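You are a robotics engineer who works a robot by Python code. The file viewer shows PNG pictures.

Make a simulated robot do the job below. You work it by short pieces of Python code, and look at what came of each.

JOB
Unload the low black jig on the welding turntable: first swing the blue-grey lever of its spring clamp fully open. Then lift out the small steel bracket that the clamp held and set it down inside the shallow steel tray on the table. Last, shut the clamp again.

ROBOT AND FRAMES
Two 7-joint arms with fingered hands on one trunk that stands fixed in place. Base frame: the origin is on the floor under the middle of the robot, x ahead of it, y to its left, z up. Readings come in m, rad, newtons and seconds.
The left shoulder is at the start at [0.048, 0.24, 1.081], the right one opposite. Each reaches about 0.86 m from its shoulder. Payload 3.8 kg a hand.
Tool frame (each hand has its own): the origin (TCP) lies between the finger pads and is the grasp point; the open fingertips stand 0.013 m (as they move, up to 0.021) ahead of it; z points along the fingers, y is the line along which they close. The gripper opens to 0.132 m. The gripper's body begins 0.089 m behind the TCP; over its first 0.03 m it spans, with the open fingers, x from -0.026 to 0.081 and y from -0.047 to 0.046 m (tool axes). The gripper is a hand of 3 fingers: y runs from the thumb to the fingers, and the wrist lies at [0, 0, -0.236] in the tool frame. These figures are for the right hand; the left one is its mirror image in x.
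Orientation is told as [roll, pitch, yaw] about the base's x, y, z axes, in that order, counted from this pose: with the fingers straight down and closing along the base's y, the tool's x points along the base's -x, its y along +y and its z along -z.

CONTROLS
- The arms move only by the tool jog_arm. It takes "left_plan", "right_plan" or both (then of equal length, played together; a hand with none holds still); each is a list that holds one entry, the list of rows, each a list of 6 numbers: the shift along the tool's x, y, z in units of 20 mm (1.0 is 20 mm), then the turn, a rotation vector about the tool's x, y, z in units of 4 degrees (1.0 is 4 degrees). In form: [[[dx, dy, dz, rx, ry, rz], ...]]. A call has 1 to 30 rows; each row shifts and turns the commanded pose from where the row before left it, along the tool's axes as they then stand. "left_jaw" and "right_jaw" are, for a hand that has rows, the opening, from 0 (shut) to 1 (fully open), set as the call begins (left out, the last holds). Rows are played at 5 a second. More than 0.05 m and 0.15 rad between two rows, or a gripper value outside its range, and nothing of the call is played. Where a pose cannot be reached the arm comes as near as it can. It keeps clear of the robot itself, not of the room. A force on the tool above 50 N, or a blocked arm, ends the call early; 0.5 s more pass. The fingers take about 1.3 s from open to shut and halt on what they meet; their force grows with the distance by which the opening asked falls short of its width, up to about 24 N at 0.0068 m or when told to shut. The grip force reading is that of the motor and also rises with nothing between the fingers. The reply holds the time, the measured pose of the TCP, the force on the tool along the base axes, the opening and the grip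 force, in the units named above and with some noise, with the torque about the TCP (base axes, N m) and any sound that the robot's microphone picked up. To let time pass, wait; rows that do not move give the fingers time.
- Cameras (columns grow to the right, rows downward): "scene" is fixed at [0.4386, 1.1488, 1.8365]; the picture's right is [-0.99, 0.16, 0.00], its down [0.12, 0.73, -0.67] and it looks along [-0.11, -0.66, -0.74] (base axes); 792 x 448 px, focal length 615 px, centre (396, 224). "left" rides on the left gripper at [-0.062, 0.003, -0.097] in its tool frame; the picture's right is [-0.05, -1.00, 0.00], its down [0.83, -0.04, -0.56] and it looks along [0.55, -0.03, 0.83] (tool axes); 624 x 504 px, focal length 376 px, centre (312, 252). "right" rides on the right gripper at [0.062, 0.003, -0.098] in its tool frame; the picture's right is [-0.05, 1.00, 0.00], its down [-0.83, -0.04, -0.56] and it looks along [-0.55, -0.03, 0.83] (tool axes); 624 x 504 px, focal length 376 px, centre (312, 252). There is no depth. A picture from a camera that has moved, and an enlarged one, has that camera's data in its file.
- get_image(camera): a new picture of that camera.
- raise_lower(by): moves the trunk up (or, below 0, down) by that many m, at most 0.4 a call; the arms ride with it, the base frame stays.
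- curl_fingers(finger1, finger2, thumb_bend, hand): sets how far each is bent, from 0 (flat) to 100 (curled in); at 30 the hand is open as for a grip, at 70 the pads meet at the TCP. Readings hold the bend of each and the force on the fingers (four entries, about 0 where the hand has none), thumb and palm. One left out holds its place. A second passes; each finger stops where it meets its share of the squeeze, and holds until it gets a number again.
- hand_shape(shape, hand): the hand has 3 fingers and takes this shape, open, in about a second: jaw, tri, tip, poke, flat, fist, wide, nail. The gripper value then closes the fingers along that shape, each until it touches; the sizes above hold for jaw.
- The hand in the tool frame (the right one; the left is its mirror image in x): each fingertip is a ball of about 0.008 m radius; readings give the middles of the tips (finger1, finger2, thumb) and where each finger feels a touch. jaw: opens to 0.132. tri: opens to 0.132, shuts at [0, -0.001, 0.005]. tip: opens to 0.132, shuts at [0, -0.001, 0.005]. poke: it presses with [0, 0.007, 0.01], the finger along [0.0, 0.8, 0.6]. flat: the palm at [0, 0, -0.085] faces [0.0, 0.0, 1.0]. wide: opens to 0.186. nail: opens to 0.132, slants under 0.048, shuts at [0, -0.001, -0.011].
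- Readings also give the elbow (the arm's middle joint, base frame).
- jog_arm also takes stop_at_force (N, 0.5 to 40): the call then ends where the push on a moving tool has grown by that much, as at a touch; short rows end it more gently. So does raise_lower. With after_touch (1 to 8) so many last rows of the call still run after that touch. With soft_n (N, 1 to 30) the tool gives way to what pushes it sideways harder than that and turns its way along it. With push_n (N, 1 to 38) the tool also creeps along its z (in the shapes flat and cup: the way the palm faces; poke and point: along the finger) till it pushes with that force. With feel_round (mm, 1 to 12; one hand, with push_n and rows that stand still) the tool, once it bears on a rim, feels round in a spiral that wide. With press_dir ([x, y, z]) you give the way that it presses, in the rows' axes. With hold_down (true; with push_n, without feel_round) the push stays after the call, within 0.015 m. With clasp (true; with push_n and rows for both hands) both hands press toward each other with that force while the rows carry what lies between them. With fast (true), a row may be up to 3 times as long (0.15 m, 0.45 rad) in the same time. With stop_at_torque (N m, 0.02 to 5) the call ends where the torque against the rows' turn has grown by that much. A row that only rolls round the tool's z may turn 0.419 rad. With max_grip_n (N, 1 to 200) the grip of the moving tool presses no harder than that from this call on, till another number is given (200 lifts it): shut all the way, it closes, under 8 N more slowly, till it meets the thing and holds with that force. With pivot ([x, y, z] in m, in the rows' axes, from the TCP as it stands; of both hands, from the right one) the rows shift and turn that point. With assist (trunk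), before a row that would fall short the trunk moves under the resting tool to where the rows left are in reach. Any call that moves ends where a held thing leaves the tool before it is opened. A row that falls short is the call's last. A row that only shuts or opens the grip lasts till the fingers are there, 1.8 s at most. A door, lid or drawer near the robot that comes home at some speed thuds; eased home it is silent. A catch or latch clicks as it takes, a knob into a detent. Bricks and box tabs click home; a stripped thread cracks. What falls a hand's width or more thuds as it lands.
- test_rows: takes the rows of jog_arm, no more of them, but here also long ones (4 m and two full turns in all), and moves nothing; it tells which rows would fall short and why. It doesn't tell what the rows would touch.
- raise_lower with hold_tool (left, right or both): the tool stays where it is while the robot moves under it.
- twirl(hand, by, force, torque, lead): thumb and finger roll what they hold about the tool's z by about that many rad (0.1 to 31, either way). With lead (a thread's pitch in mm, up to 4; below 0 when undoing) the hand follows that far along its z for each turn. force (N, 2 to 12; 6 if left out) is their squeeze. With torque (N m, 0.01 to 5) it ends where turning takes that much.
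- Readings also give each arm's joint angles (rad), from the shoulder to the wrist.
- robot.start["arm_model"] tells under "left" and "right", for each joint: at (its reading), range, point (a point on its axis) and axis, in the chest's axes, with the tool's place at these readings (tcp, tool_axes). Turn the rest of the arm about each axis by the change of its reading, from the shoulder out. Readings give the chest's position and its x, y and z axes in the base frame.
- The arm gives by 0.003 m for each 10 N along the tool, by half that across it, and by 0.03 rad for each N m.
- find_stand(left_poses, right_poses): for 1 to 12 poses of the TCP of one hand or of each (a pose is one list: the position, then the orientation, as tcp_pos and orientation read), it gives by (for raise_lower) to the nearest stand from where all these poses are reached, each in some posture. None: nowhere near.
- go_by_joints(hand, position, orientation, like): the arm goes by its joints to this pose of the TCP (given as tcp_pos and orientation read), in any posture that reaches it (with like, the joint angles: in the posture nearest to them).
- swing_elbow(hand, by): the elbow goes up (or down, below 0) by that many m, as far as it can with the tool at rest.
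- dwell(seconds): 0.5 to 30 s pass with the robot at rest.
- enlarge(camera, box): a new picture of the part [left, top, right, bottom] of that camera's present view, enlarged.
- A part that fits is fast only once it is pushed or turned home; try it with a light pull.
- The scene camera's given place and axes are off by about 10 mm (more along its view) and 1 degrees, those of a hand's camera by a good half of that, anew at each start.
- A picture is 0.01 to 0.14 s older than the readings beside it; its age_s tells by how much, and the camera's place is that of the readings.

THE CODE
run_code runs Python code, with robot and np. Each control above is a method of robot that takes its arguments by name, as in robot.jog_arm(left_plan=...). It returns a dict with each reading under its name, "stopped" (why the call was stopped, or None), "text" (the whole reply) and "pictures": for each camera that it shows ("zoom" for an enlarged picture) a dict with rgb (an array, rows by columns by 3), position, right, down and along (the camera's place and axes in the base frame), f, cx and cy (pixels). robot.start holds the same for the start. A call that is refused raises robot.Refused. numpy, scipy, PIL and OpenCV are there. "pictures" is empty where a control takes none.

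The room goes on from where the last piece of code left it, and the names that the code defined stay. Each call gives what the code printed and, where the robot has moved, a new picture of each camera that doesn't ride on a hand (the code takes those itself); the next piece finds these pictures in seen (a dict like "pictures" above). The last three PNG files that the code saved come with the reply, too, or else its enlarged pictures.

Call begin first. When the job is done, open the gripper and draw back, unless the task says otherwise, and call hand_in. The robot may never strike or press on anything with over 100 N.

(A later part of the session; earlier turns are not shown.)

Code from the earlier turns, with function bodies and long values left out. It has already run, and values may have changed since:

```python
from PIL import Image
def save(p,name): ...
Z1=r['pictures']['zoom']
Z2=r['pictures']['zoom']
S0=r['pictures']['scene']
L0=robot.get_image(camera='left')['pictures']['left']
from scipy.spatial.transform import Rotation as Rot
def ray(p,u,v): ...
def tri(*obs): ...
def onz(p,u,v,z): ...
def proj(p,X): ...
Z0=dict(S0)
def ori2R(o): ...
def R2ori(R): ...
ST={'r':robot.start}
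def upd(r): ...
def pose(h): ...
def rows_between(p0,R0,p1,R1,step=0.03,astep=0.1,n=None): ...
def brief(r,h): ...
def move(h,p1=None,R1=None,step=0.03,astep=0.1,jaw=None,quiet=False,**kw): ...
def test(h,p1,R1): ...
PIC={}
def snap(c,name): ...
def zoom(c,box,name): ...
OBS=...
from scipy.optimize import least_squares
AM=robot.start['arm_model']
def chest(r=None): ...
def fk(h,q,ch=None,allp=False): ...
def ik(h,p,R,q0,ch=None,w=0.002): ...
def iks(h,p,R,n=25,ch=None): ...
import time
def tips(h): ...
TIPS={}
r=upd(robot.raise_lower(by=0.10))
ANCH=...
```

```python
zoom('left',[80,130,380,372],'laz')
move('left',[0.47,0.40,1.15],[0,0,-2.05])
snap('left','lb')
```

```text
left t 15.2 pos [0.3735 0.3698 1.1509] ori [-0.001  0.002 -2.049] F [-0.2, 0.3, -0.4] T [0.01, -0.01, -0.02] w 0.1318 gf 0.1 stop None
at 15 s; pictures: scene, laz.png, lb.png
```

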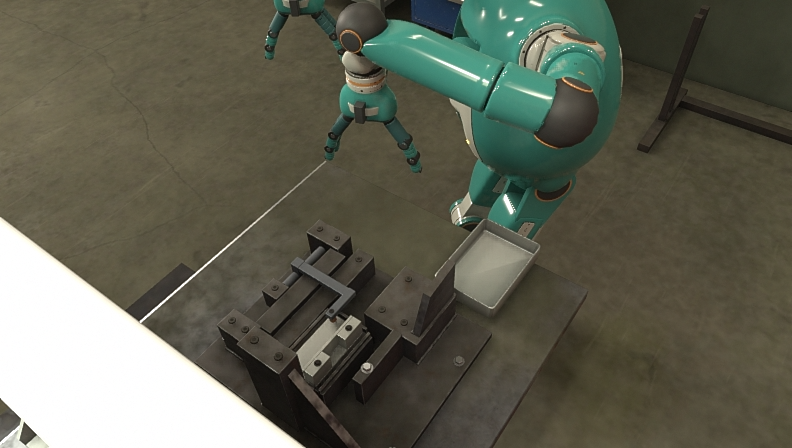

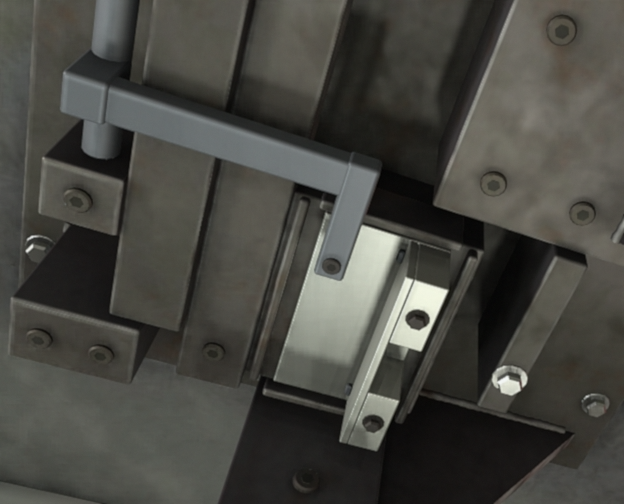

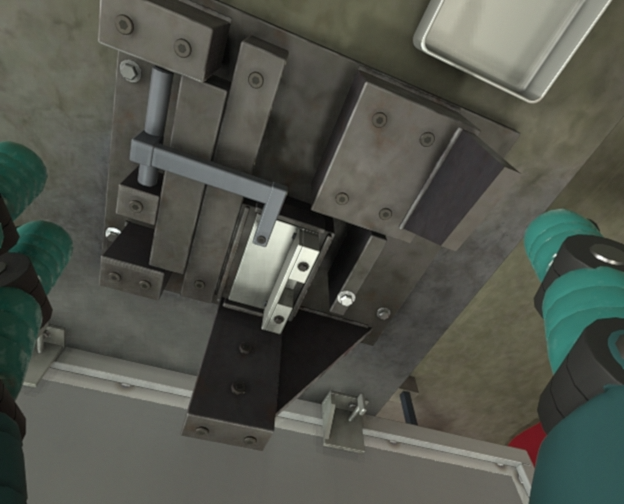

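```python
print([l for l in ST['r']['text'].split('\n') if 'reach' in l or 'joint' in l])
def addobs(n,d):
    for k,uv in d.items(): OBS.setdefault(k,{})[n]=uv
addobs('la',{'sA1':(100,58),'sA2':(157,79),'sB':(230,106),'sD0':(350,144),'sD3':(397,162),'P1':(182,444),'P2':(229,453)})
addobs('laz',{'sC':(77,201),'foot':(331,266),'b1':(417,320),'b2':(373,424),'sD1':(493,184),'sD2':(582,213),'sD0':(561,30),'sE1':(39,339),'sE2':(100,354),'hex':(510,382),'sF':(213,352)})
addobs('lb',{'sA1':(124,25),'sA2':(183,48),'sB':(256,79),'sD0':(379,120),'sD3':(427,139),'P1':(203,431),'P2':(251,440),'sC':(136,206),'foot':(261,239),'b1':(303,266),'b2':(278,320),'sD1':(342,199),'sD2':(385,214)})
addobs('sz',{'sD0':(542,168),'sE1':(166,257),'P1':(213,297),'P2':(264,333)})
addobs('raz',{'sE1':(49,365),'sF':(198,373)})
addobs('rbz',{'sF':(149,378)})
addobs('rc',{'sA1':(343,314),'sA2':(379,329),'sB':(417,338),'sC':(291,403),'sD1':(453,409),'sD2':(482,420),'sD0':(502,372)})
def camof(n): return 'scene' if 'tool' not in PIC[n] else ('left' if n[0]=='l' else 'right')
CAL={c:np.zeros(6) for c in ['scene','left','right']}
def cal(n,C=None):
    C=C or CAL;p=PIC[n];c=C[camof(n)]
    M=np.array([p['right'],p['down'],p['along']]).T
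    U,_,Vt=np.linalg.svd(M);M=U@Vt
    M2=M@Rot.from_rotvec(c[3:]).as_matrix()
    q={k:p[k] for k in ['f','cx','cy']};q.update(position=np.array(p['position'])+M@c[:3],right=M2[:,0],down=M2[:,1],along=M2[:,2]);return q
def bundle():
    keys=[k for k in OBS if len(OBS[k])>1]
    X0=np.array([tri(*[(cal(n),*uv) for n,uv in OBS[k].items()])[0] for k in keys])
    names=sorted({n for k in keys for n in OBS[k]}|{a[0] for a in ANCH})
    def f(x):
        C={'scene':x[:6],'left':x[6:12],'right':x[12:18]};X=x[18:].reshape(-1,3)
        cs={n:cal(n,C) for n in names};res=[]
        for k,P in zip(keys,X):
            for n,uv in OBS[k].items():
                s=1+cs[n]['f']*0.002
                res+=list((proj(cs[n],P)-uv)/s*(1.5 if camof(n)=='scene' else 1))
        for n,P,uv in ANCH: res+=list((proj(cs[n],P)-uv)/(cs[n]['f']*0.0012))
        res+=list(x[:6]/np.array([.01,.01,.02,.017,.017,.017]))
        for j in (6,12):res+=list(x[j:j+6]/np.array([.005,.005,.008,.01,.01,.01]))
        return np.array(res)
    s=least_squares(f,np.r_[CAL['scene'],CAL['left'],CAL['right'],X0.ravel()],loss='soft_l1',x_scale=0.01)
    CAL.update(scene=s.x[:6],left=s.x[6:12],right=s.x[12:18])
    print('rms',np.sqrt(np.mean(s.fun**2)),CAL)
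    return dict(zip(keys,s.x[18:].reshape(-1,3)))
PT=bundle()
for k in PT: print(k,PT[k],tri(*[(cal(n),*uv) for n,uv in OBS[k].items()])[1])
for n,P,uv in ANCH: print(n,proj(cal(n),P)-uv)
```

```text
['left_joint angles: [-1.145, 2.161, 1.71, 1.723, -1.161, 1.796, -3.018]', 'left hand out of reach, approached as far as the arm can: row 2 (row 2: joint 1, 7 at its end (1 is at the shoulder); short by 0.019 m and 0.0 rad)', 'right_joint angles: [2.012, 0.279, -0.906, 0.988, 1.599, -2.005, -1.73]', "left joints allow a turn about the tool's z of: [0.0, -5.934]"]
rms 0.3389817113399452 {'scene': array([-0.0023, -0.0043,  0.0041,  0.004 , -0.0231,  0.021 ]), 'left': array([ 0.0027,  0.0006,  0.0134, -0.0095,  0.0031,  0.0009]), 'right': array([-0.0029, -0.0003,  0.0044,  0.0069,  0.0012,  0.0084])}
sA1 [0.4869 0.2783 0.8962] [0.0004, 0.001, 0.0009, 0.0006, 0.0009, 0.0009]
sA2 [0.4551 0.3102 0.8955] [0.0003, 0.0003, 0.0003, 0.0003, 0.0005, 0.0005, 0.0004]
sB [0.4171 0.3567 0.8755] [0.0001, 0.0005, 0.0001, 0.001, 0.0002, 0.0006]
sC [0.5843 0.4093 0.8918] [0.0006, 0.0005, 0.0006, 0.0003, 0.0006, 0.0008]
foot [0.482  0.4916 0.9041] [0.0005, 0.0003, 0.0001, 0.0003, 0.0008]
b1 [0.4552 0.5377 0.9107] [0.0005, 0.0002, 0.0003, 0.0004, 0.0005]
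b2 [0.5153 0.5973 0.9103] [0.0001, 0.0007, 0.0003, 0.0007, 0.0017]
sD1 [0.3899 0.4922 0.8845] [0.0001, 0.0006, 0.0006, 0.0004, 0.0011, 0.0005]
sD2 [0.3546 0.5277 0.8843] [0.0001, 0.0006, 0.0007, 0.0005, 0.0012, 0.0002]
sE2 [0.6399 0.4949 0.8946] [0.0005, 0.0003, 0.0003, 0.0004]
hex [0.4328 0.612  0.8962] [0.0003, 0.0003, 0.0008, 0.0006]
sD0 [0.3289 0.432  0.8856] [0.0007, 0.0003, 0.0011, 0.0004, 0.0004]
sD3 [0.2922 0.4736 0.8718] [0.0002, 0.0002]
P1 [0.5979 0.6067 1.0249] [0.0009, 0.0004, 0.0006]
P2 [0.5628 0.6425 1.0246] [0.0006, 0.0002, 0.0004]
sE1 [0.6642 0.4716 0.8941] [0.0004, 0.0006, 0.0004]
sF [0.5969 0.5341 0.8723] [0.0001, 0.0005, 0.0006]
st_r [-1.052   0.7919]
st_r [3.9101 3.5277]
st_r [-2.6778 -0.4439]
st_l [-1.2734  0.5206]
st_l [ 1.2816 -2.7035]
at 15 s; pictures: none, as the robot has not moved
```

```python
import cv2
TH=np.radians(44.7);U=np.array([np.cos(TH),np.sin(TH),0]);V=np.array([-np.sin(TH),np.cos(TH),0]);Zh=np.array([0,0,1.])
JO=np.array([0.482,0.4916,0]);JR=np.array([U,V,Zh]).T
def J(P): return JR.T@(np.array(P)-JO)
def W(u,v=None,z=None):
    a=np.array(u if v is None else [u,v,z],float);return JO+JR@a
PIC['Z1']=Z1;PIC['Z2']=Z2
def T(**o):
    x,e=tri(*[(cal(n),*uv) for n,uv in o.items()]);return J(x),e
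for k in PT: print(k,J(PT[k]))
print('bend outer', T(Z1=(511,277),rbz=(409,257),raz=(438,280),laz=(380,170)))
print('tip outer',T(Z1=(404,390),rbz=(333,345),raz=(370,353),laz=(342,280)))
print('tip inner',T(Z1=(377,372),rbz=(309,335),raz=(346,344),laz=(315,273)))
print('hub -u -v',T(Z1=(250,121),rbz=(141,145),raz=(196,192),laz=(63,71)))
print('hub +u -v',T(Z1=(221,149),rbz=(120,173),raz=(175,215),laz=(61,110)))
print('hub +u +v',T(Z1=(252,168),rbz=(155,189),raz=(208,228),laz=(99,121)))
zoom('left',[110,110,300,263],'lbz1')
zoom('left',[190,190,380,343],'lbz2')
```

```text
sA1 [-0.1466 -0.1551  0.8962]
sA2 [-0.1467 -0.11    0.8955]
sB [-0.1411 -0.0502  0.8755]
sC [ 0.0148 -0.1305  0.8918]
foot [-0.      0.0001  0.9041]
b1 [0.0133 0.0516 0.9107]
b2 [0.098  0.0517 0.9103]
sD1 [-0.065   0.0652  0.8845]
sD2 [-0.0652  0.1153  0.8843]
sE2 [ 0.1146 -0.1087  0.8946]
hex [0.0497 0.1201 0.8962]
sD0 [-0.1508  0.0653  0.8856]
sD3 [-0.1476  0.1207  0.8718]
P1 [0.1633 0.0002 1.0249]
P2 [0.1635 0.0504 1.0246]
sE1 [ 0.1154 -0.1424  0.8941]
sF [ 0.1116 -0.0506  0.8723]
bend outer (array([-0.0604,  0.0077,  0.9003]), [0.0003, 0.0003, 0.0007, 0.0008])
tip outer (array([0.0087, 0.0079, 0.9017]), [0.0001, 0.0004, 0.0004, 0.0004])
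tip inner (array([ 0.0087, -0.007 ,  0.9015]), [0.0004, 0.0002, 0.0005, 0.0004])
hub -u -v (array([-0.0604, -0.1364,  0.9041]), [0.0014, 0.0005, 0.0013, 0.0014])
hub +u -v (array([-0.0409, -0.1372,  0.9033]), [0.0004, 0.0003, 0.0004, 0.0003])
hub +u +v (array([-0.041 , -0.1195,  0.9036]), [0.0008, 0.0001, 0.001, 0.0013])
at 15 s; pictures: lbz1.png, lbz2.png
```

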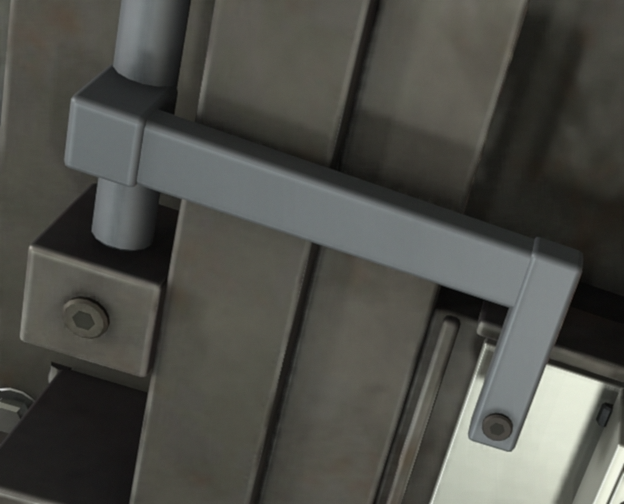

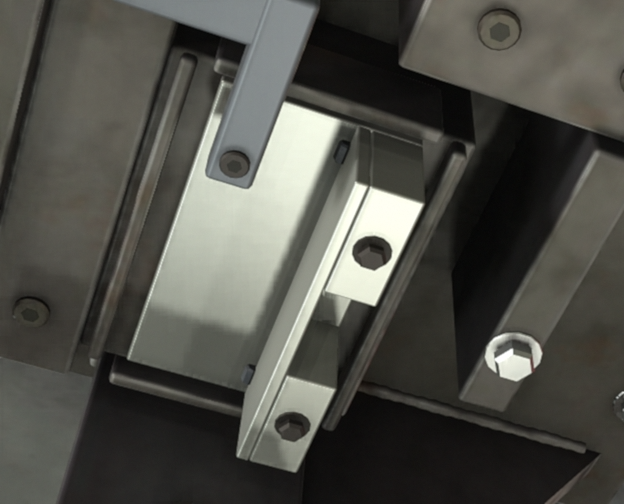

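```python
def line_u(obs):
    A=[];b=[]
    for n,u,v in obs:
        o,d=ray(cal(n),u,v);o=J(o)[1:];d=(JR.T@d)[1:];d/=np.linalg.norm(d);nn=np.array([-d[1],d[0]]);A.append(nn);b.append(nn@o)
    A=np.array(A);b=np.array(b);x=np.linalg.lstsq(A,b,rcond=None)[0];return x,(A@x-b).round(4)
print('shaft',line_u([('Z1',299,149),('Z1',363,88),('Z1',197,246),('lbz1',151.5,30),('lbz1',124,220),('rbz',162,115),('rbz',218,24),('laz',116,20),('raz',213,153)]))
def Z(n,u,v,z): return J(onz(cal(n),u,v,z))
print('rib top -u inner',T(Z2=(461,84),lbz2=(357,183),rbz=(404,350),raz=(434,359)))
print('blk1 top -u outer',T(Z2=(503,108),lbz2=(423,203),rbz=(440,366),raz=(467,372)))
print('blk1 top +u outer',T(Z2=(438,181),lbz2=(376,305),rbz=(390,415),raz=(421,413)))
print('blk2 top -u outer',T(Z2=(376,251),lbz2=(336,389),rbz=(350,455),raz=(384,447)))
print('blk2 top +u outer',T(Z2=(307,331),lbz2=(296,472),rbz=(307,497),raz=(345,483)))
print('rib top +u inner',T(Z2=(264,303),lbz2=(237,457),rbz=(273,485),raz=(314,472)))
print('base +u -v',T(lbz2=(129,359),rbz=(203,408),raz=(247,399),laz=(275,380)))
print('base -u -v',T(lbz2=(222,79),rbz=(318,270),raz=(351,282),laz=(326,213)))
print('plate top',T(la=(476,198),lb=(519,171),sz=(641,134)),T(la=(420,272),lb=(455,250),sz=(587,205)))
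print('post',T(la=(163,446),lb=(183,434),sz=(177,298)),T(la=(246,462),lb=(265,450),sz=(258,358)))
print('blockD',T(laz=(435,204),rbz=(436,279),sz=(448,242)))
for a,b,c in [((708,41),None,(404,199)),((725,228),(505,122),(160,138)),((599,162),(387,66),(268,24))]:
    PIC['l0']=L0;L0['tool']=None
    o={'sz':a,'l0':c}
    if b:o['la']=b
    print('tray',T(**o))
print('tray',T(l0=(303,269),Z0=(766,107)) if PIC.setdefault('Z0',Z0) else '')
```

```text
shaft (array([-0.128 ,  0.8746]), array([-0.0003, -0.0007,  0.0004,  0.0005,  0.0006, -0.0002, -0.0001,
       -0.0002, -0.    ]))
rib top -u inner (array([-0.0101,  0.0378,  0.908 ]), [0.0004, 0.0015, 0.0008, 0.0006])
blk1 top -u outer (array([-0.0102,  0.0605,  0.9086]), [0.0009, 0.001, 0.0004, 0.0006])
blk1 top +u outer (array([0.0349, 0.0604, 0.9086]), [0.001, 0.0009, 0.0004, 0.0008])
blk2 top -u outer (array([0.0758, 0.0606, 0.9084]), [0.0006, 0.0013, 0.0006, 0.0006])
blk2 top +u outer (array([0.1209, 0.0606, 0.9086]), [0.0014, 0.0012, 0.0008, 0.0004])
rib top +u inner (array([0.1211, 0.0375, 0.908 ]), [0.001, 0.0016, 0.0008, 0.0008])
base +u -v (array([ 0.1225, -0.01  ,  0.8715]), [0.0011, 0.0007, 0.0004, 0.0004])
base -u -v (array([-0.009 , -0.0109,  0.8722]), [0.0001, 0.0007, 0.0016, 0.0011])
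plate top (array([-0.1709,  0.1534,  0.9768]), [0.0007, 0.0007, 0.0001]) (array([-0.09  ,  0.1537,  0.9692]), [0.0002, 0.0002, 0.0])
post (array([ 0.1783, -0.0187,  1.0238]), [0.0022, 0.001, 0.0029]) (array([0.1787, 0.0683, 1.0252]), [0.0055, 0.0019, 0.0074])
blockD (array([-0.0412,  0.0419,  0.8812]), [0.0003, 0.0004, 0.0001])
tray (array([-0.4063,  0.0891,  0.838 ]), [0.003, 0.003])
tray (array([-0.214 ,  0.2178,  0.8389]), [0.0043, 0.0065, 0.0031])
tray (array([-0.2164,  0.0814,  0.8347]), [0.0023, 0.0057, 0.0046])
tray (array([-0.4027,  0.2203,  0.8409]), [0.0037, 0.0037])
at 15 s; pictures: none, as the robot has not moved
```

```python
AX=np.array([0,-0.128,0.8746])
def Rx(a): return Rot.from_rotvec([np.radians(a),0,0]).as_matrix()
def Ry(a): return Rot.from_rotvec([0,np.radians(a),0]).as_matrix()
def Rz(a): return Rot.from_rotvec([0,0,np.radians(a)]).as_matrix()
def lev(pj,th): return AX+Rx(th)@(np.array(pj)-AX)
def tool(y,z):
    y=np.array(y,float);z=np.array(z,float);return np.array([np.cross(y,z),y,z]).T
CH={'hi':chest(),'mid':chest(robot.start)}
def track(pj,Rj,ths,ch,n=14,frac=1.0):
    rg=np.array(AM['left']['range']);best=[]
    for m,q,e in iks('left',W(lev(pj,ths[0])),JR@Rx(ths[0]*frac)@Rj,n,ch):
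        qs=[q];last=ths[0]
        for th in ths[1:]:
            q,e=ik('left',W(lev(pj,th)),JR@Rx(th*frac)@Rj,q,ch,w=0.002)
            if e>0.002:break
            qs.append(q);last=th
        best.append((last,m,qs))
    best.sort(key=lambda x:(-x[0],-x[1]));return best
ths=list(range(0,131,10))
t=time.time()
for name,pj,Rj in [('main-35',[-0.051,-0.04,0.895],Rx(-35)@tool([-1,0,0],[0,0,-1])),
                   ('cross lean30',[-0.02,0,0.895],Ry(-30)@tool([0,-1,0],[0,0,-1])),
                   ('cross lean45',[-0.02,0,0.895],Ry(-45)@tool([0,-1,0],[0,0,-1])),
                   ('cross lean30 tilt-35',[-0.02,0,0.895],Rx(-35)@Ry(-30)@tool([0,-1,0],[0,0,-1])),
                   ('cross lean15 tilt-35',[-0.02,0,0.895],Rx(-35)@Ry(-15)@tool([0,-1,0],[0,0,-1]))]:
    for c in CH:
        b=track(pj,Rj,ths,CH[c],10)
        print(name,Rj[:,2].round(2),c,[x[0] for x in b])
        if b: print('    ',b[0][2][0].round(2),b[0][2][-1].round(2))
print(time.time()-t)
```

```text
main-35 [ 0.   -0.57 -0.82] hi [70, 70, 70, 70, 70, 70, 70]
     [ 0.28  1.24 -0.04  1.64 -1.52  1.18  0.88] [ 1.59  0.78 -1.41  0.81 -1.72  2.01  1.09]
main-35 [ 0.   -0.57 -0.82] mid [80, 80, 80, 50, 50]
     [ 0.26  1.33  0.53  1.84  1.71 -1.4  -2.11] [ 2.36  0.88 -2.18  1.01  1.97 -2.01 -2.02]
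cross lean30 [ 0.5   0.   -0.87] hi [80, 80, 80, 80, 20, 20, 20]
     [ 1.96 -0.03  2.33  1.94 -1.05 -0.81 -2.57] [ 1.53 -0.16  1.6   0.66 -2.68 -1.59 -1.32]
cross lean30 [ 0.5   0.   -0.87] mid [120, 120, 80, 80, 80, 80, 0, 0]
     [ 2.49  0.06  2.13  2.18 -1.27 -0.93 -2.64] [ 1.64 -0.07  1.13  0.51 -2.86 -1.81 -1.78]
cross lean45 [ 0.71  0.   -0.71] hi [100, 100, 100, 100, 50, 40, 40]
     [ 0.36  0.31  0.31  2.06 -0.18 -1.67 -1.05] [ 1.13  0.16 -0.38  0.65 -1.16 -1.95 -1.67]
cross lean45 [ 0.71  0.   -0.71] mid [90, 90, 90, 90, 60, 20, 20]
     [ 0.51  1.11  0.25  2.32  0.51 -1.93 -0.39] [ 2.44  0.65 -2.49  1.46  1.38 -2.01 -0.63]
cross lean30 tilt-35 [ 0.5  -0.5  -0.71] hi [100, 100, 100, 100, 100, 40, 40, 40, 40]
     [ 0.22  0.49  0.56  1.99  0.66 -1.48 -0.81] [ 1.64  0.35 -1.78  0.43  1.   -1.97 -0.84]
cross lean30 tilt-35 [ 0.5  -0.5  -0.71] mid [120, 110, 110, 110, 110, 10, 0, 0]
     [ 2.52  0.5   2.21  2.23 -1.05 -1.39 -2.92] [ 1.93 -0.12  1.52  0.63 -2.73 -1.74 -1.47]
cross lean15 tilt-35 [ 0.26 -0.55 -0.79] hi [80, 80, 80, 80, 80]
     [ 0.19  0.84  0.4   1.78  1.11 -1.42 -0.73] [ 1.68  0.71 -1.57  0.8   1.25 -2.01 -0.57]
cross lean15 tilt-35 [ 0.26 -0.55 -0.79] mid [100, 100, 90, 90, 60, 0]
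     [ 2.56  0.62  2.19  2.   -1.42 -1.38 -2.74] [ 2.08  0.01  1.63  0.66 -2.53 -1.85 -1.42]
26.952073097229004
at 15 s; pictures: none, as the robot has not moved
```

```python
test('right',[0.36,-0.22,1.14],[0,0,1.0])
move('right',[0.36,-0.22,1.14],[0,0,1.0])
rg=np.array(AM['left']['range'])
def ikm(p,R,q0,ch):
    q0=np.clip(q0,rg[:,0]+1e-3,rg[:,1]-1e-3)
    def f(q):
        P,RR=fk('left',q,ch);m=np.minimum(q-rg[:,0],rg[:,1]-q)
        return np.r_[P-p,0.2*Rot.from_matrix(RR@R.T).as_rotvec(),0.002*(q-q0),0.004*np.maximum(0,0.5-m)]
    s=least_squares(f,q0,bounds=(rg[:,0],rg[:,1]),max_nfev=40);return s.x,np.linalg.norm(s.fun[:6])
def track2(pj,Rj,ths,ch,n=14,ang=lambda th:th):
    best=[]
    for m,q,e in iks('left',W(lev(pj,ths[0])),JR@Rx(ang(ths[0]))@Rj,n,ch):
        qs=[];last=-1
        for th in ths:
            q,e=ikm(W(lev(pj,th)),JR@Rx(ang(th))@Rj,q,ch)
            if e>0.002:break
            qs.append(q);last=th
        if qs:best.append((last,qs))
    best.sort(key=lambda x:-x[0]);return best
Rj=Rx(-10)@Ry(-32)@tool([0,-1,0],[0,0,-1])
for c in CH:
    for last,qs in track2([-0.02,0,0.895],Rj,ths,CH[c],24):
        print(c,last,qs[0].round(2),fk('left',qs[0],CH[c],True)[2][3].round(2),qs[-1].round(2),fk('left',qs[-1],CH[c],True)[2][3].round(2))
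```

```text
every row is in reach
right fingertips at the last pose, as now bent (base frame): [[0.291, -0.19, 1.136], [0.304, -0.17, 1.136], [0.423, -0.261, 1.136]]
right t 17.8 pos [ 0.3567 -0.2212  1.1398] ori [ 0.001 -0.005  1.001] F [0.9, -0.1, -0.4] T [0.02, 0.01, 0.0] w 0.1322 gf 0.2 stop None
hi 90 [ 0.29  1.18 -0.1   1.99  0.72 -1.43 -0.24] [0.08 0.53 1.05] [ 1.67  0.31 -2.23  0.48  1.27 -1.97 -0.91] [0.35 0.21 1.15]
hi 90 [ 0.91  1.65 -1.09  2.02  0.89 -1.    0.19] [0.12 0.55 1.21] [ 1.67  0.31 -2.23  0.48  1.27 -1.97 -0.9 ] [0.35 0.21 1.15]
hi 90 [ 0.28  0.97  0.06  1.98  0.6  -1.57 -0.42] [0.09 0.5  1.  ] [ 1.67  0.31 -2.23  0.48  1.27 -1.97 -0.91] [0.35 0.21 1.15]
hi 90 [ 0.28  0.95  0.07  1.98  0.59 -1.58 -0.43] [0.09 0.5  0.99] [ 1.67  0.31 -2.23  0.48  1.27 -1.97 -0.91] [0.35 0.21 1.15]
hi 90 [ 0.28  0.93  0.08  1.98  0.58 -1.59 -0.45] [0.09 0.5  0.99] [ 1.67  0.31 -2.23  0.48  1.27 -1.97 -0.91] [0.35 0.21 1.15]
hi 90 [ 1.83 -0.06  2.2   2.01 -0.82 -1.08 -2.58] [0.34 0.13 1.18] [ 1.48 -0.1   1.34  0.49 -2.46 -1.7  -1.33] [0.33 0.15 1.09]
hi 90 [ 1.86 -0.04  2.24  2.01  2.31  1.05  0.53] [0.34 0.13 1.19] [ 1.63 -0.08  2.06  0.49  0.05  1.63  1.97] [0.33 0.14 1.12]
hi 90 [ 1.24 -0.23  1.49  2.02  2.51  1.51  1.05] [0.28 0.13 1.01] [ 1.36 -0.03  0.72  0.48  1.25  1.82  1.73] [0.33 0.17 1.07]
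hi 90 [ 0.28  1.    0.03  1.98 -2.52  1.55  2.75] [0.08 0.51 1.  ] [ 1.66  0.31 -2.22  0.48 -1.88  1.97  2.24] [0.35 0.21 1.15]
hi 90 [ 0.28  1.02  0.02  1.98 -2.51  1.54  2.77] [0.08 0.51 1.01] [ 1.66  0.31 -2.22  0.48 -1.88  1.97  2.24] [0.35 0.21 1.15]
hi 90 [ 0.3   0.82  0.16  1.99 -2.63  1.65  2.59] [0.09 0.48 0.96] [ 1.66  0.31 -2.22  0.48 -1.88  1.97  2.24] [0.35 0.21 1.15]
hi 90 [ 1.9  -0.01  2.28  2.01 -0.83 -1.02 -2.65] [0.34 0.14 1.2 ] [ 1.48 -0.1   1.34  0.49 -2.46 -1.7  -1.33] [0.33 0.15 1.09]
hi 90 [ 0.28  1.06 -0.01  1.98 -2.48  1.51  2.8 ] [0.08 0.52 1.02] [ 1.66  0.31 -2.22  0.48 -1.88  1.97  2.24] [0.35 0.21 1.15]
hi 30 [ 1.79  1.64 -2.15  2.01 -2.29  0.8  -2.74] [0.15 0.53 1.27] [ 2.23  1.13 -2.56  1.82 -1.74  1.08 -3.  ] [0.25 0.41 1.35]
hi 30 [ 0.99  1.66 -1.19  2.02 -2.25  0.98 -2.93] [0.12 0.55 1.22] [ 2.23  1.13 -2.56  1.82 -1.75  1.08 -3.  ] [0.25 0.42 1.35]
hi 30 [ 0.89  1.65 -1.07  2.02 -2.25  1.   -2.95] [0.11 0.55 1.21] [ 2.23  1.13 -2.56  1.82 -1.75  1.08 -3.  ] [0.25 0.42 1.35]
mid 120 [ 2.39  0.09  2.05  2.24 -1.09 -1.18 -2.71] [0.38 0.13 1.17] [ 1.6  -0.06  0.77  0.59 -2.43 -1.81 -1.82] [0.36 0.14 0.94]
mid 120 [ 1.84 -0.04  1.54  2.25  2.22  1.7   0.76] [0.38 0.13 0.99] [ 1.59 -0.04  0.7   0.6   0.77  1.83  1.31] [0.36 0.14 0.93]
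mid 120 [ 2.51  0.16  2.15  2.24 -1.11 -1.05 -2.78] [0.37 0.14 1.21] [ 1.6  -0.06  0.77  0.59 -2.43 -1.81 -1.82] [0.36 0.14 0.94]
mid 90 [ 0.84  2.18 -0.64  2.22  1.25 -0.85  0.16] [0.11 0.52 1.23] [ 2.42  0.62 -2.49  1.2   1.59 -2.01 -0.64] [0.39 0.25 1.2 ]
mid 90 [ 1.66  2.07 -1.36  2.25  1.17 -1.04  0.08] [0.1  0.54 1.18] [ 2.42  0.62 -2.49  1.2   1.59 -2.01 -0.64] [0.39 0.25 1.2 ]
mid 90 [ 0.36  1.3   0.43  2.19  0.96 -1.69 -0.26] [0.12 0.55 0.98] [ 2.42  0.62 -2.49  1.2   1.59 -2.01 -0.64] [0.39 0.25 1.2 ]
mid 90 [ 0.5   1.1   0.45  2.2  -2.31  1.88  2.73] [0.14 0.52 0.92] [ 2.42  0.62 -2.49  1.2  -1.56  2.01  2.5 ] [0.39 0.25 1.2 ]
mid 90 [ 0.32  1.35  0.43  2.19 -2.15  1.65  2.92] [0.11 0.56 0.99] [ 2.42  0.62 -2.49  1.2  -1.56  2.01  2.5 ] [0.39 0.25 1.2 ]
mid 90 [ 0.32  1.35  0.43  2.19 -2.15  1.65  2.92] [0.11 0.56 0.99] [ 2.42  0.62 -2.49  1.2  -1.56  2.01  2.5 ] [0.39 0.25 1.2 ]
mid 50 [-0.07  1.65  0.58  2.17  1.12 -1.32 -0.05] [0.1  0.56 1.09] [-0.52  2.57  0.89  1.64  1.5  -1.77 -0.27] [0.28 0.41 1.23]
mid 50 [-0.71  1.78  1.09  2.14  1.15 -1.15  0.03] [0.1  0.55 1.15] [-0.56  2.55  0.95  1.64  1.47 -1.81 -0.27] [0.28 0.42 1.23]
mid 10 [ 0.84  2.18 -0.65  2.22 -1.9   0.86 -2.98] [0.11 0.52 1.23] [ 0.29  2.54 -0.24  2.14 -1.64  0.69 -3.  ] [0.16 0.43 1.31]
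mid 0 [ 2.97  0.64  2.53  2.22 -0.95 -0.4   2.94] [0.29 0.27 1.34] [ 2.97  0.64  2.53  2.22 -0.95 -0.4   2.94] [0.29 0.27 1.34]
mid 0 [ 2.97  0.64  2.53  2.22 -0.95 -0.4   2.94] [0.29 0.27 1.34] [ 2.97  0.64  2.53  2.22 -0.95 -0.4   2.94] [0.29 0.27 1.34]
at 18 s; pictures: scene
```

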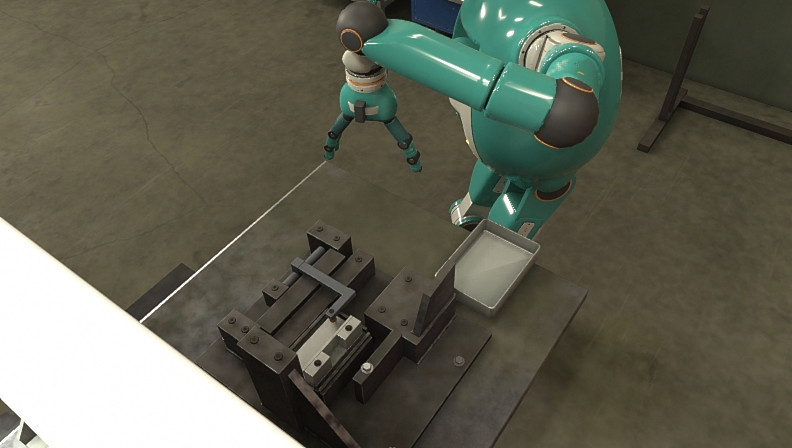

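```python
move('left',[0.33,0.37,1.15],[0,0,-0.6],astep=0.13)
move('left',[0.33,0.37,1.15],[0,0,0.78],astep=0.13)
print(ST['r']['left_joint angles'])
RG=Ry(-32)@tool([0,1,0],[0,0,-1])
PH=W(-0.10,-0.02,1.10);print(PH,R2ori(JR@RG))
for m,q,e in iks('left',PH,JR@RG,30):print(round(m,2),q.round(2),e.round(2))
snap('left','lc')
```

```text
left t 20.6 pos [0.3301 0.3703 1.1485] ori [ 0.002  0.002 -0.596] F [0.1, 0.6, -0.3] T [0.0, -0.01, 0.01] w 0.1318 gf 0.0 stop None
left t 23.2 pos [0.33   0.3695 1.1497] ori [0.    0.003 0.784] F [0.5, 0.7, 1.0] T [0.03, -0.01, 0.01] w 0.1318 gf 0.0 stop None
[-0.766, 2.065, 1.297, 1.88, -1.068, 1.733, -0.155]
[0.425 0.407 1.1  ] [ 0.     -0.5585  0.7802]
0.39 [-0.69  2.18  0.99  2.06 -1.67  1.41  0.07] [0.1  0.5  1.34]
0.39 [-0.69  2.18  0.99  2.06 -1.67  1.4   0.07] [0.1  0.5  1.34]
0.32 [ 1.47  1.68 -1.04  2.19 -1.8   1.66  0.07] [0.13 0.53 1.28]
0.31 [ 1.89  1.71 -1.53  2.2  -1.77  1.55  0.09] [0.12 0.53 1.31]
0.29 [-0.34  2.28  0.57  2.08 -1.58  1.25  0.08] [0.1  0.48 1.38]
0.27 [-0.32  2.29  0.54  2.08 -1.57  1.24  0.08] [0.1  0.48 1.38]
0.11 [ 1.56 -0.29  1.15  2.2   1.86  1.78 -2.18] [0.3  0.08 1.12]
0.06 [ 2.13 -0.34  1.8   2.2   1.67  1.26 -2.28] [0.27 0.03 1.26]
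0.04 [ 1.84 -0.36  1.48  2.2  -1.39 -1.51  0.9 ] [0.29 0.05 1.19]
0.04 [ 1.95 -0.36  1.6   2.2   1.72  1.42 -2.26] [0.28 0.04 1.21]
0.03 [ 0.94  1.43 -0.33  2.17 -1.94  1.97 -0.03] [0.16 0.53 1.19]
0.0 [-0.1   2.56  0.17  2.09 -1.39  0.93  0.05] [0.09 0.42 1.44]
0.0 [-0.1   2.57  0.16  2.09 -1.39  0.92  0.05] [0.09 0.42 1.44]
0.0 [ 1.35 -0.17  0.89  2.19  1.98  2.01 -2.09] [0.31 0.13 1.07]
0.0 [ 2.75  0.11  2.57  2.18  1.25  0.46 -2.17] [0.2  0.1  1.45]
0.0 [ 2.74  1.57 -2.55  2.18  1.43 -1.28 -3.  ] [0.11 0.49 1.38]
0.0 [ 1.35 -0.17  0.89  2.19  1.98  2.01 -2.09] [0.31 0.13 1.07]
0.0 [ 0.92  1.4  -0.29  2.17 -1.97  2.01 -0.05] [0.16 0.53 1.18]
at 23 s; pictures: scene, lc.png
```

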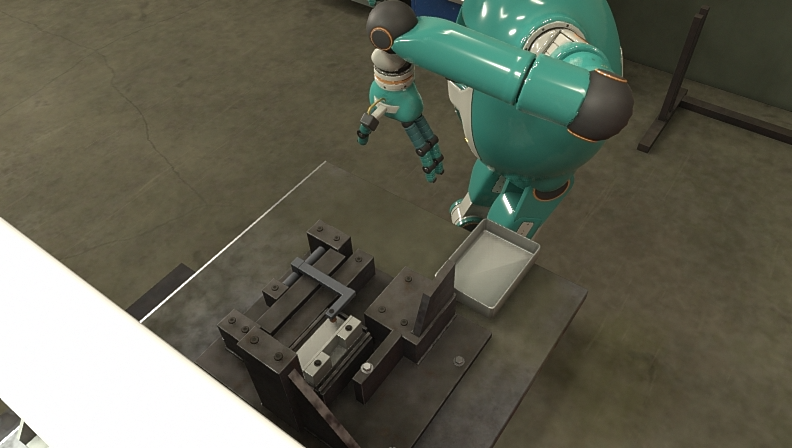

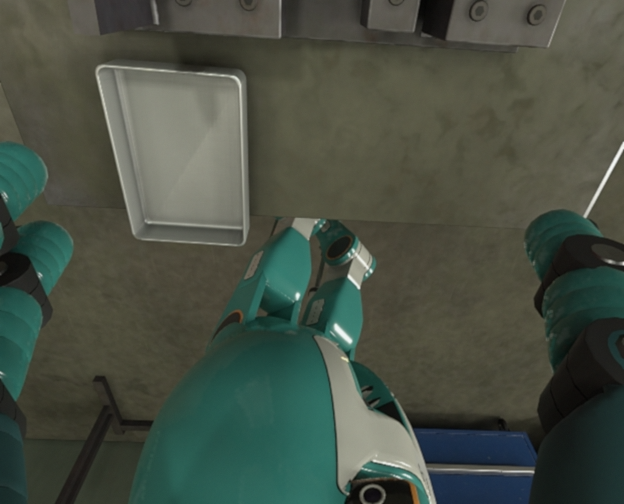

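```python
PH=W(-0.10,-0.02,1.13)
try:
    r=upd(robot.go_by_joints(hand='left',position=[float(x) for x in PH],orientation=[float(x) for x in R2ori(JR@RG)],like=[1.6,1.7,-1.2,2.19,-1.8,1.62,0.08]));print(r['text'])
except robot.Refused as e: print(e)
snap('left','ld')
```

```text
clock: 28.3
left_tcp_pos: [0.4259, 0.4078, 1.1288]
left_orientation: [0.0, -0.558, 0.782]
left_ft_force: [1.1, 0.4, -0.9]
left_ft_torque: [0.0, 0.01, -0.03]
left_grip_width: 0.1318
left_grasp_force: 0.1
left_shape: jaw
left_bend: [30.0, 30.0, 30.0]
left_finger forces: [0.0, 0.0, 0.0, 0.1, 0.0, 0.1]
left_fingertips: [[-0.0122, 0.0742, 0.0048], [0.0115, 0.074, 0.0047], [0.0011, -0.0745, 0.004]]
left_joint angles: [1.559, 1.676, -1.049, 2.154, -1.742, 1.712, 0.03]
left_elbow: [0.1312, 0.5321, 1.2862]
right_tcp_pos: [0.3585, -0.2214, 1.1402]
right_orientation: [0.002, 0.0, 0.998]
right_ft_force: [-0.2, -0.6, 0.3]
right_ft_torque: [-0.01, 0.03, -0.01]
right_grip_width: 0.1322
right_grasp_force: 0.1
right_shape: jaw
right_bend: [30.0, 30.0, 30.0]
right_finger forces: [0.1, 0.0, 0.1, 0.1, 0.0, 0.0]
right_fingertips: [[0.0114, 0.0736, 0.0051], [-0.0124, 0.0745, 0.0051], [-0.0004, -0.0752, 0.0035]]
right_joint angles: [1.862, 1.374, -1.185, 2.046, 2.04, -1.726, -1.431]
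right_elbow: [0.2133, -0.4748, 1.315]
trunk travel left (down, up): [-0.476, 0.006]
chest position: [-0.015, -0.0002, 1.1829]
chest axes: [[0.9908, 0.0, -0.1352], [0.0, 1.0, 0.0], [0.1352, 0.0, 0.9908]]
at 28 s; pictures: scene, ld.png
```

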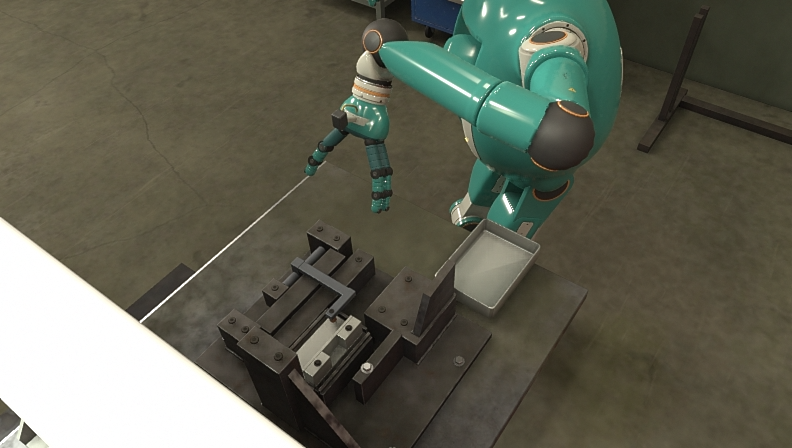

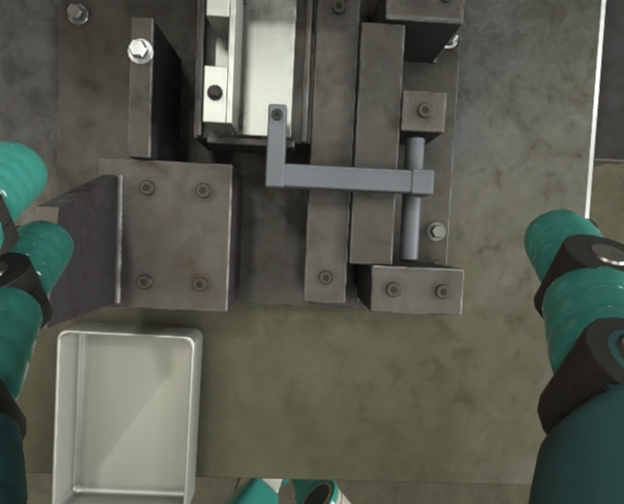

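```python
r=upd(robot.raise_lower(by=-0.10));brief(r,'left');print(r['left_joint angles'],r['chest position'],r['chest axes'])
move('left',W(-0.02,0,1.03),JR@RG)
snap('left','le')
move('left',W(0.02,0.03,1.05),JR@RG)
snap('left','lf')
print(ST['r']['left_joint angles'])
```

```text
left t 30.1 pos [0.4242 0.4064 1.032 ] ori [-0.002 -0.559  0.782] F [-0.2, -0.3, -0.2] T [0.0, -0.03, -0.02] w 0.1318 gf 0.0 stop None
[1.36, 1.925, -0.419, 2.293, -1.597, 1.749, 0.045] [0.0412, -0.0008, 1.0748] [[0.8933, 0.0, -0.4495], [0.0, 1.0, 0.0001], [0.4495, 0.0, 0.8933]]
left t 31.2 pos [0.4685 0.4786 1.0286] ori [ 0.    -0.553  0.78 ] F [0.1, 0.3, 0.5] T [0.01, 0.0, -0.04] w 0.1318 gf 0.1 stop None
left t 31.9 pos [0.474  0.5276 1.0515] ori [ 0.006 -0.562  0.773] F [-0.1, -0.1, 0.4] T [0.03, 0.03, 0.01] w 0.1318 gf 0.1 stop None
[1.199, 2.091, -0.506, 1.915, -1.599, 1.443, -0.38]
at 32 s; pictures: scene, le.png, lf.png
```

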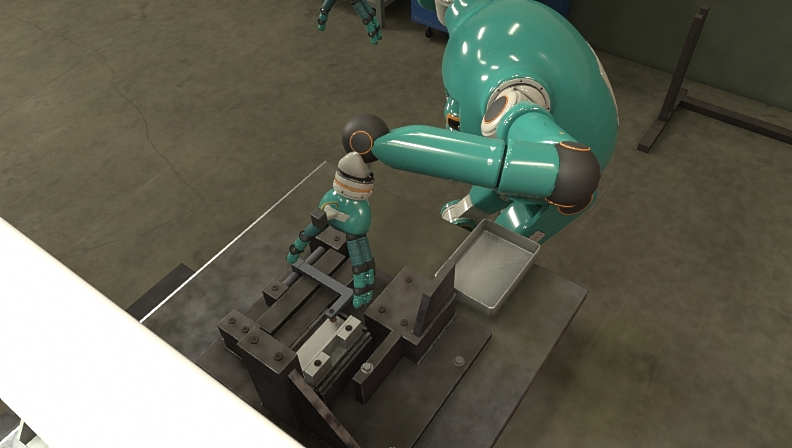

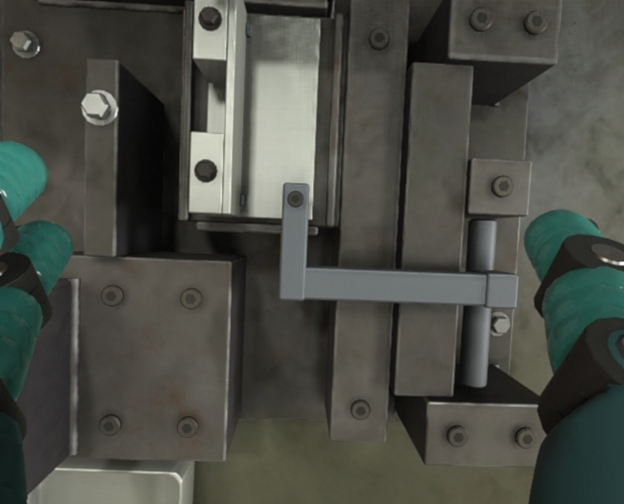

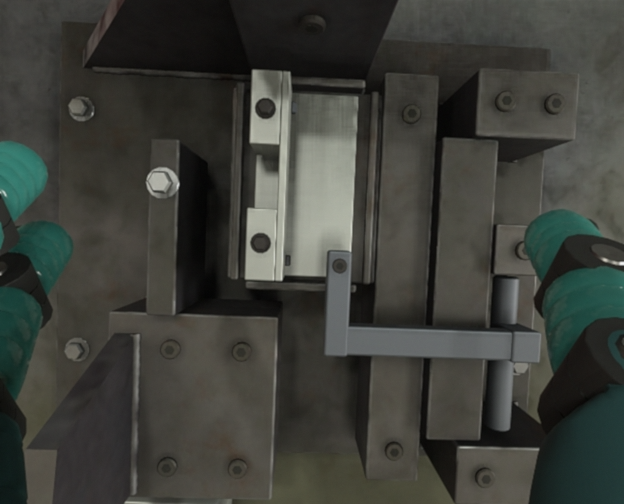

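```python
addobs('ld',{'sA1':(442,292),'sA2':(393,289),'sB':(325,278),'sC':(425,110),'foot':(277,114),'b1':(215,93),'sD1':(203,190),'sD2':(147,187),'sD0':(199,284),'hex':(140,51)})
addobs('le',{'sA1':(526,438),'sA2':(457,436),'sB':(360,410),'sC':(503,186),'foot':(295,199),'b1':(206,170),'b2':(210,17),'sD1':(190,298),'sD2':(112,296),'sD0':(187,426),'hex':(97,106),'sF':(379,38),'sE1':(535,22),'sE2':(481,19)})
addobs('lf',{'sA2':(484,477),'sB':(394,451),'foot':(339,265),'b1':(260,242),'b2':(265,108),'sD1':(241,351),'sD2':(169,349),'sD0':(237,467),'hex':(161,183),'sF':(411,113),'sE1':(554,104),'sE2':(504,102)})
del OBS['sD3']
PT=bundle()
for k in PT: print(k,J(PT[k]),max(tri(*[(cal(n),*uv) for n,uv in OBS[k].items()])[1]))
print('shaft',line_u([('Z1',299,149),('Z1',363,88),('Z1',197,246),('lbz1',151.5,30),('lbz1',124,220),('rbz',162,115),('rbz',218,24),('laz',116,20),('raz',213,153),('le',482,245),('le',477,345),('lf',506,300),('lf',499,400)]))
print('bend outer', T(Z1=(511,277),rbz=(409,257),raz=(438,280),laz=(380,170),le=(280,298),lf=(325,355)))
print('tip outer',T(Z1=(404,390),rbz=(333,345),raz=(370,353),laz=(342,280),le=(283.5,183.5),lf=(328,251)))
print('tip inner',T(Z1=(377,372),rbz=(309,335),raz=(346,344),laz=(315,273),le=(308.5,184),lf=(350,251)))
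print('tip inner bottom',T(Z1=(380,388),rbz=(308,316),raz=(346,325)))
print('rib top -u inner',T(Z2=(461,84),lbz2=(357,183),rbz=(404,350),raz=(434,359)))
print('blk1 top +u outer',T(Z2=(438,181),lbz2=(376,305),rbz=(390,415),raz=(421,413),le=(190,132),lf=(247,208)))
print('blk2 top -u outer',T(Z2=(376,251),lbz2=(336,389),rbz=(350,455),raz=(384,447),le=(193,58),lf=(250,143)))
print('rib top +u inner',T(Z2=(264,303),lbz2=(237,457),rbz=(273,485),raz=(314,472),lf=(291,71)))
print('base +u -v',T(lbz2=(129,359),rbz=(203,408),raz=(247,399),laz=(275,380),le=(320,18),lf=(359,96)))
print('rail -u end', T(lbz2=(440,133),Z2=(526,140),le=(196,228),lf=(247,286)))
```

```text
rms 0.4391922254440731 {'scene': array([-0.0021, -0.0029,  0.0063,  0.0055, -0.0228,  0.0187]), 'left': array([ 0.0044,  0.004 ,  0.0134, -0.0095,  0.0043,  0.0005]), 'right': array([-0.0011,  0.0024,  0.0047,  0.0036,  0.0022,  0.0077])}
sA1 [-0.1448 -0.1516  0.8984] 0.002
sA2 [-0.1452 -0.1067  0.8981] 0.001
sB [-0.1396 -0.0471  0.8785] 0.0016
sC [ 0.0158 -0.1271  0.8951] 0.0008
foot [0.0005 0.003  0.9078] 0.001
b1 [0.0135 0.0541 0.9146] 0.0012
b2 [0.0978 0.0543 0.9143] 0.0017
sD1 [-0.0643  0.0678  0.8884] 0.0013
sD2 [-0.0645  0.1176  0.8884] 0.0014
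sE2 [ 0.1151 -0.1051  0.8983] 0.0011
hex [0.0497 0.1224 0.9003] 0.0012
sD0 [-0.1491  0.068   0.888 ] 0.0017
P1 [0.1635 0.0033 1.0276] 0.0009
P2 [0.1636 0.0532 1.0274] 0.0007
sE1 [ 0.1156 -0.139   0.8982] 0.0012
sF [ 0.1117 -0.0475  0.8766] 0.0009
shaft (array([-0.1248,  0.8786]), array([-0.0005, -0.0008,  0.0001,  0.0002,  0.0002, -0.0002, -0.    ,
       -0.0007,  0.0001, -0.0001,  0.0007,  0.0007,  0.0002]))
bend outer (array([-0.0597,  0.0101,  0.9042]), [0.0005, 0.0002, 0.0004, 0.0011, 0.0012, 0.0014])
tip outer (array([0.0093, 0.0106, 0.9055]), [0.0003, 0.0004, 0.0006, 0.0006, 0.0008, 0.0006])
tip inner (array([ 0.0095, -0.0041,  0.9051]), [0.0005, 0.0, 0.0003, 0.0006, 0.001, 0.0003])
tip inner bottom (array([ 0.0087, -0.0042,  0.8931]), [0.0002, 0.0001, 0.0003])
rib top -u inner (array([-0.0094,  0.0405,  0.9117]), [0.0004, 0.0015, 0.0008, 0.0006])
blk1 top +u outer (array([0.035 , 0.0632, 0.9126]), [0.0005, 0.0008, 0.0007, 0.001, 0.0006, 0.0012])
blk2 top -u outer (array([0.0758, 0.0633, 0.9124]), [0.0004, 0.0011, 0.0005, 0.0004, 0.0007, 0.001])
rib top +u inner (array([0.1211, 0.0401, 0.912 ]), [0.0012, 0.0014, 0.0006, 0.0006, 0.0007])
base +u -v (array([ 0.1215, -0.0076,  0.8767]), [0.0008, 0.0008, 0.0005, 0.0013, 0.0014, 0.0013])
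rail -u end (array([-0.0185,  0.0669,  0.8812]), [0.001, 0.001, 0.0005, 0.0015])
at 32 s; pictures: none, as the robot has not moved
```

```python
def still(h,n=5,jaw=None,**kw):
    a={h+'_plan':[[[0.]*6]*n]}
    if jaw is not None:a[h+'_jaw']=jaw
    r=upd(robot.jog_arm(**a,**kw));brief(r,h);return r
def overlay(n,pts,name=None,rad=0.008,lines=[]):
    c=cal(n);im=np.ascontiguousarray(PIC[n]['rgb']).astype(np.uint8).copy()
    for P in pts:
        uv=proj(c,P);d=(np.array(P)-c['position'])@c['along']
        cv2.circle(im,tuple(int(round(x)) for x in uv),max(2,int(rad*c['f']/d)),(255,0,0),1,cv2.LINE_AA)
    for a,b in lines:
        cv2.line(im,tuple(int(round(x)) for x in proj(c,a)),tuple(int(round(x)) for x in proj(c,b)),(255,255,0),1,cv2.LINE_AA)
    Image.fromarray(im).save((name or n)+'.png')
move('left',W(-0.05,0.003,0.96),JR@RG,jaw=0.24)
r=still('left',4)
print(r['left_fingertips'],r['left_bend'])
snap('left','lg');TIPS['lg']=tips('left');overlay('lg',TIPS['lg'])
c=proj(cal('Z0') | {'f':S0['f'],'cx':S0['cx'],'cy':S0['cy']},pose('left')[0]);print(c)
def szoom(P,name,w=132):
    c=proj(cal('Z0') | {'f':S0['f'],'cx':S0['cx'],'cy':S0['cy']},P);h=w*448/792
    x0=min(max(c[0]-w/2,0),792-w);y0=min(max(c[1]-h/2,0),448-h)
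    return zoom('scene',[int(x0),int(y0),int(x0+w),int(y0+h)],name)
szoom(pose('left')[0],'sg');TIPS['sg']=tips('left');overlay('sg',TIPS['sg'])
```

```text
left t 33.2 pos [0.4454 0.4575 0.9599] ori [-0.008 -0.565  0.784] F [-0.2, -0.1, 0.3] T [-0.03, 0.01, 0.01] w 0.0719 gf 0.1 stop None
left t 34.5 pos [0.4459 0.4574 0.9597] ori [-0.007 -0.563  0.783] F [0.2, -0.1, -0.2] T [-0.01, 0.02, 0.0] w 0.0316 gf 0.0 stop None
[[-0.0127, 0.0233, 0.0044], [0.0126, 0.0236, 0.0046], [-0.0003, -0.0261, 0.0038]] [61.0, 61.0, 60.0]
[345.7499 274.6966]
at 35 s; pictures: scene, lg.png, sg.png
```

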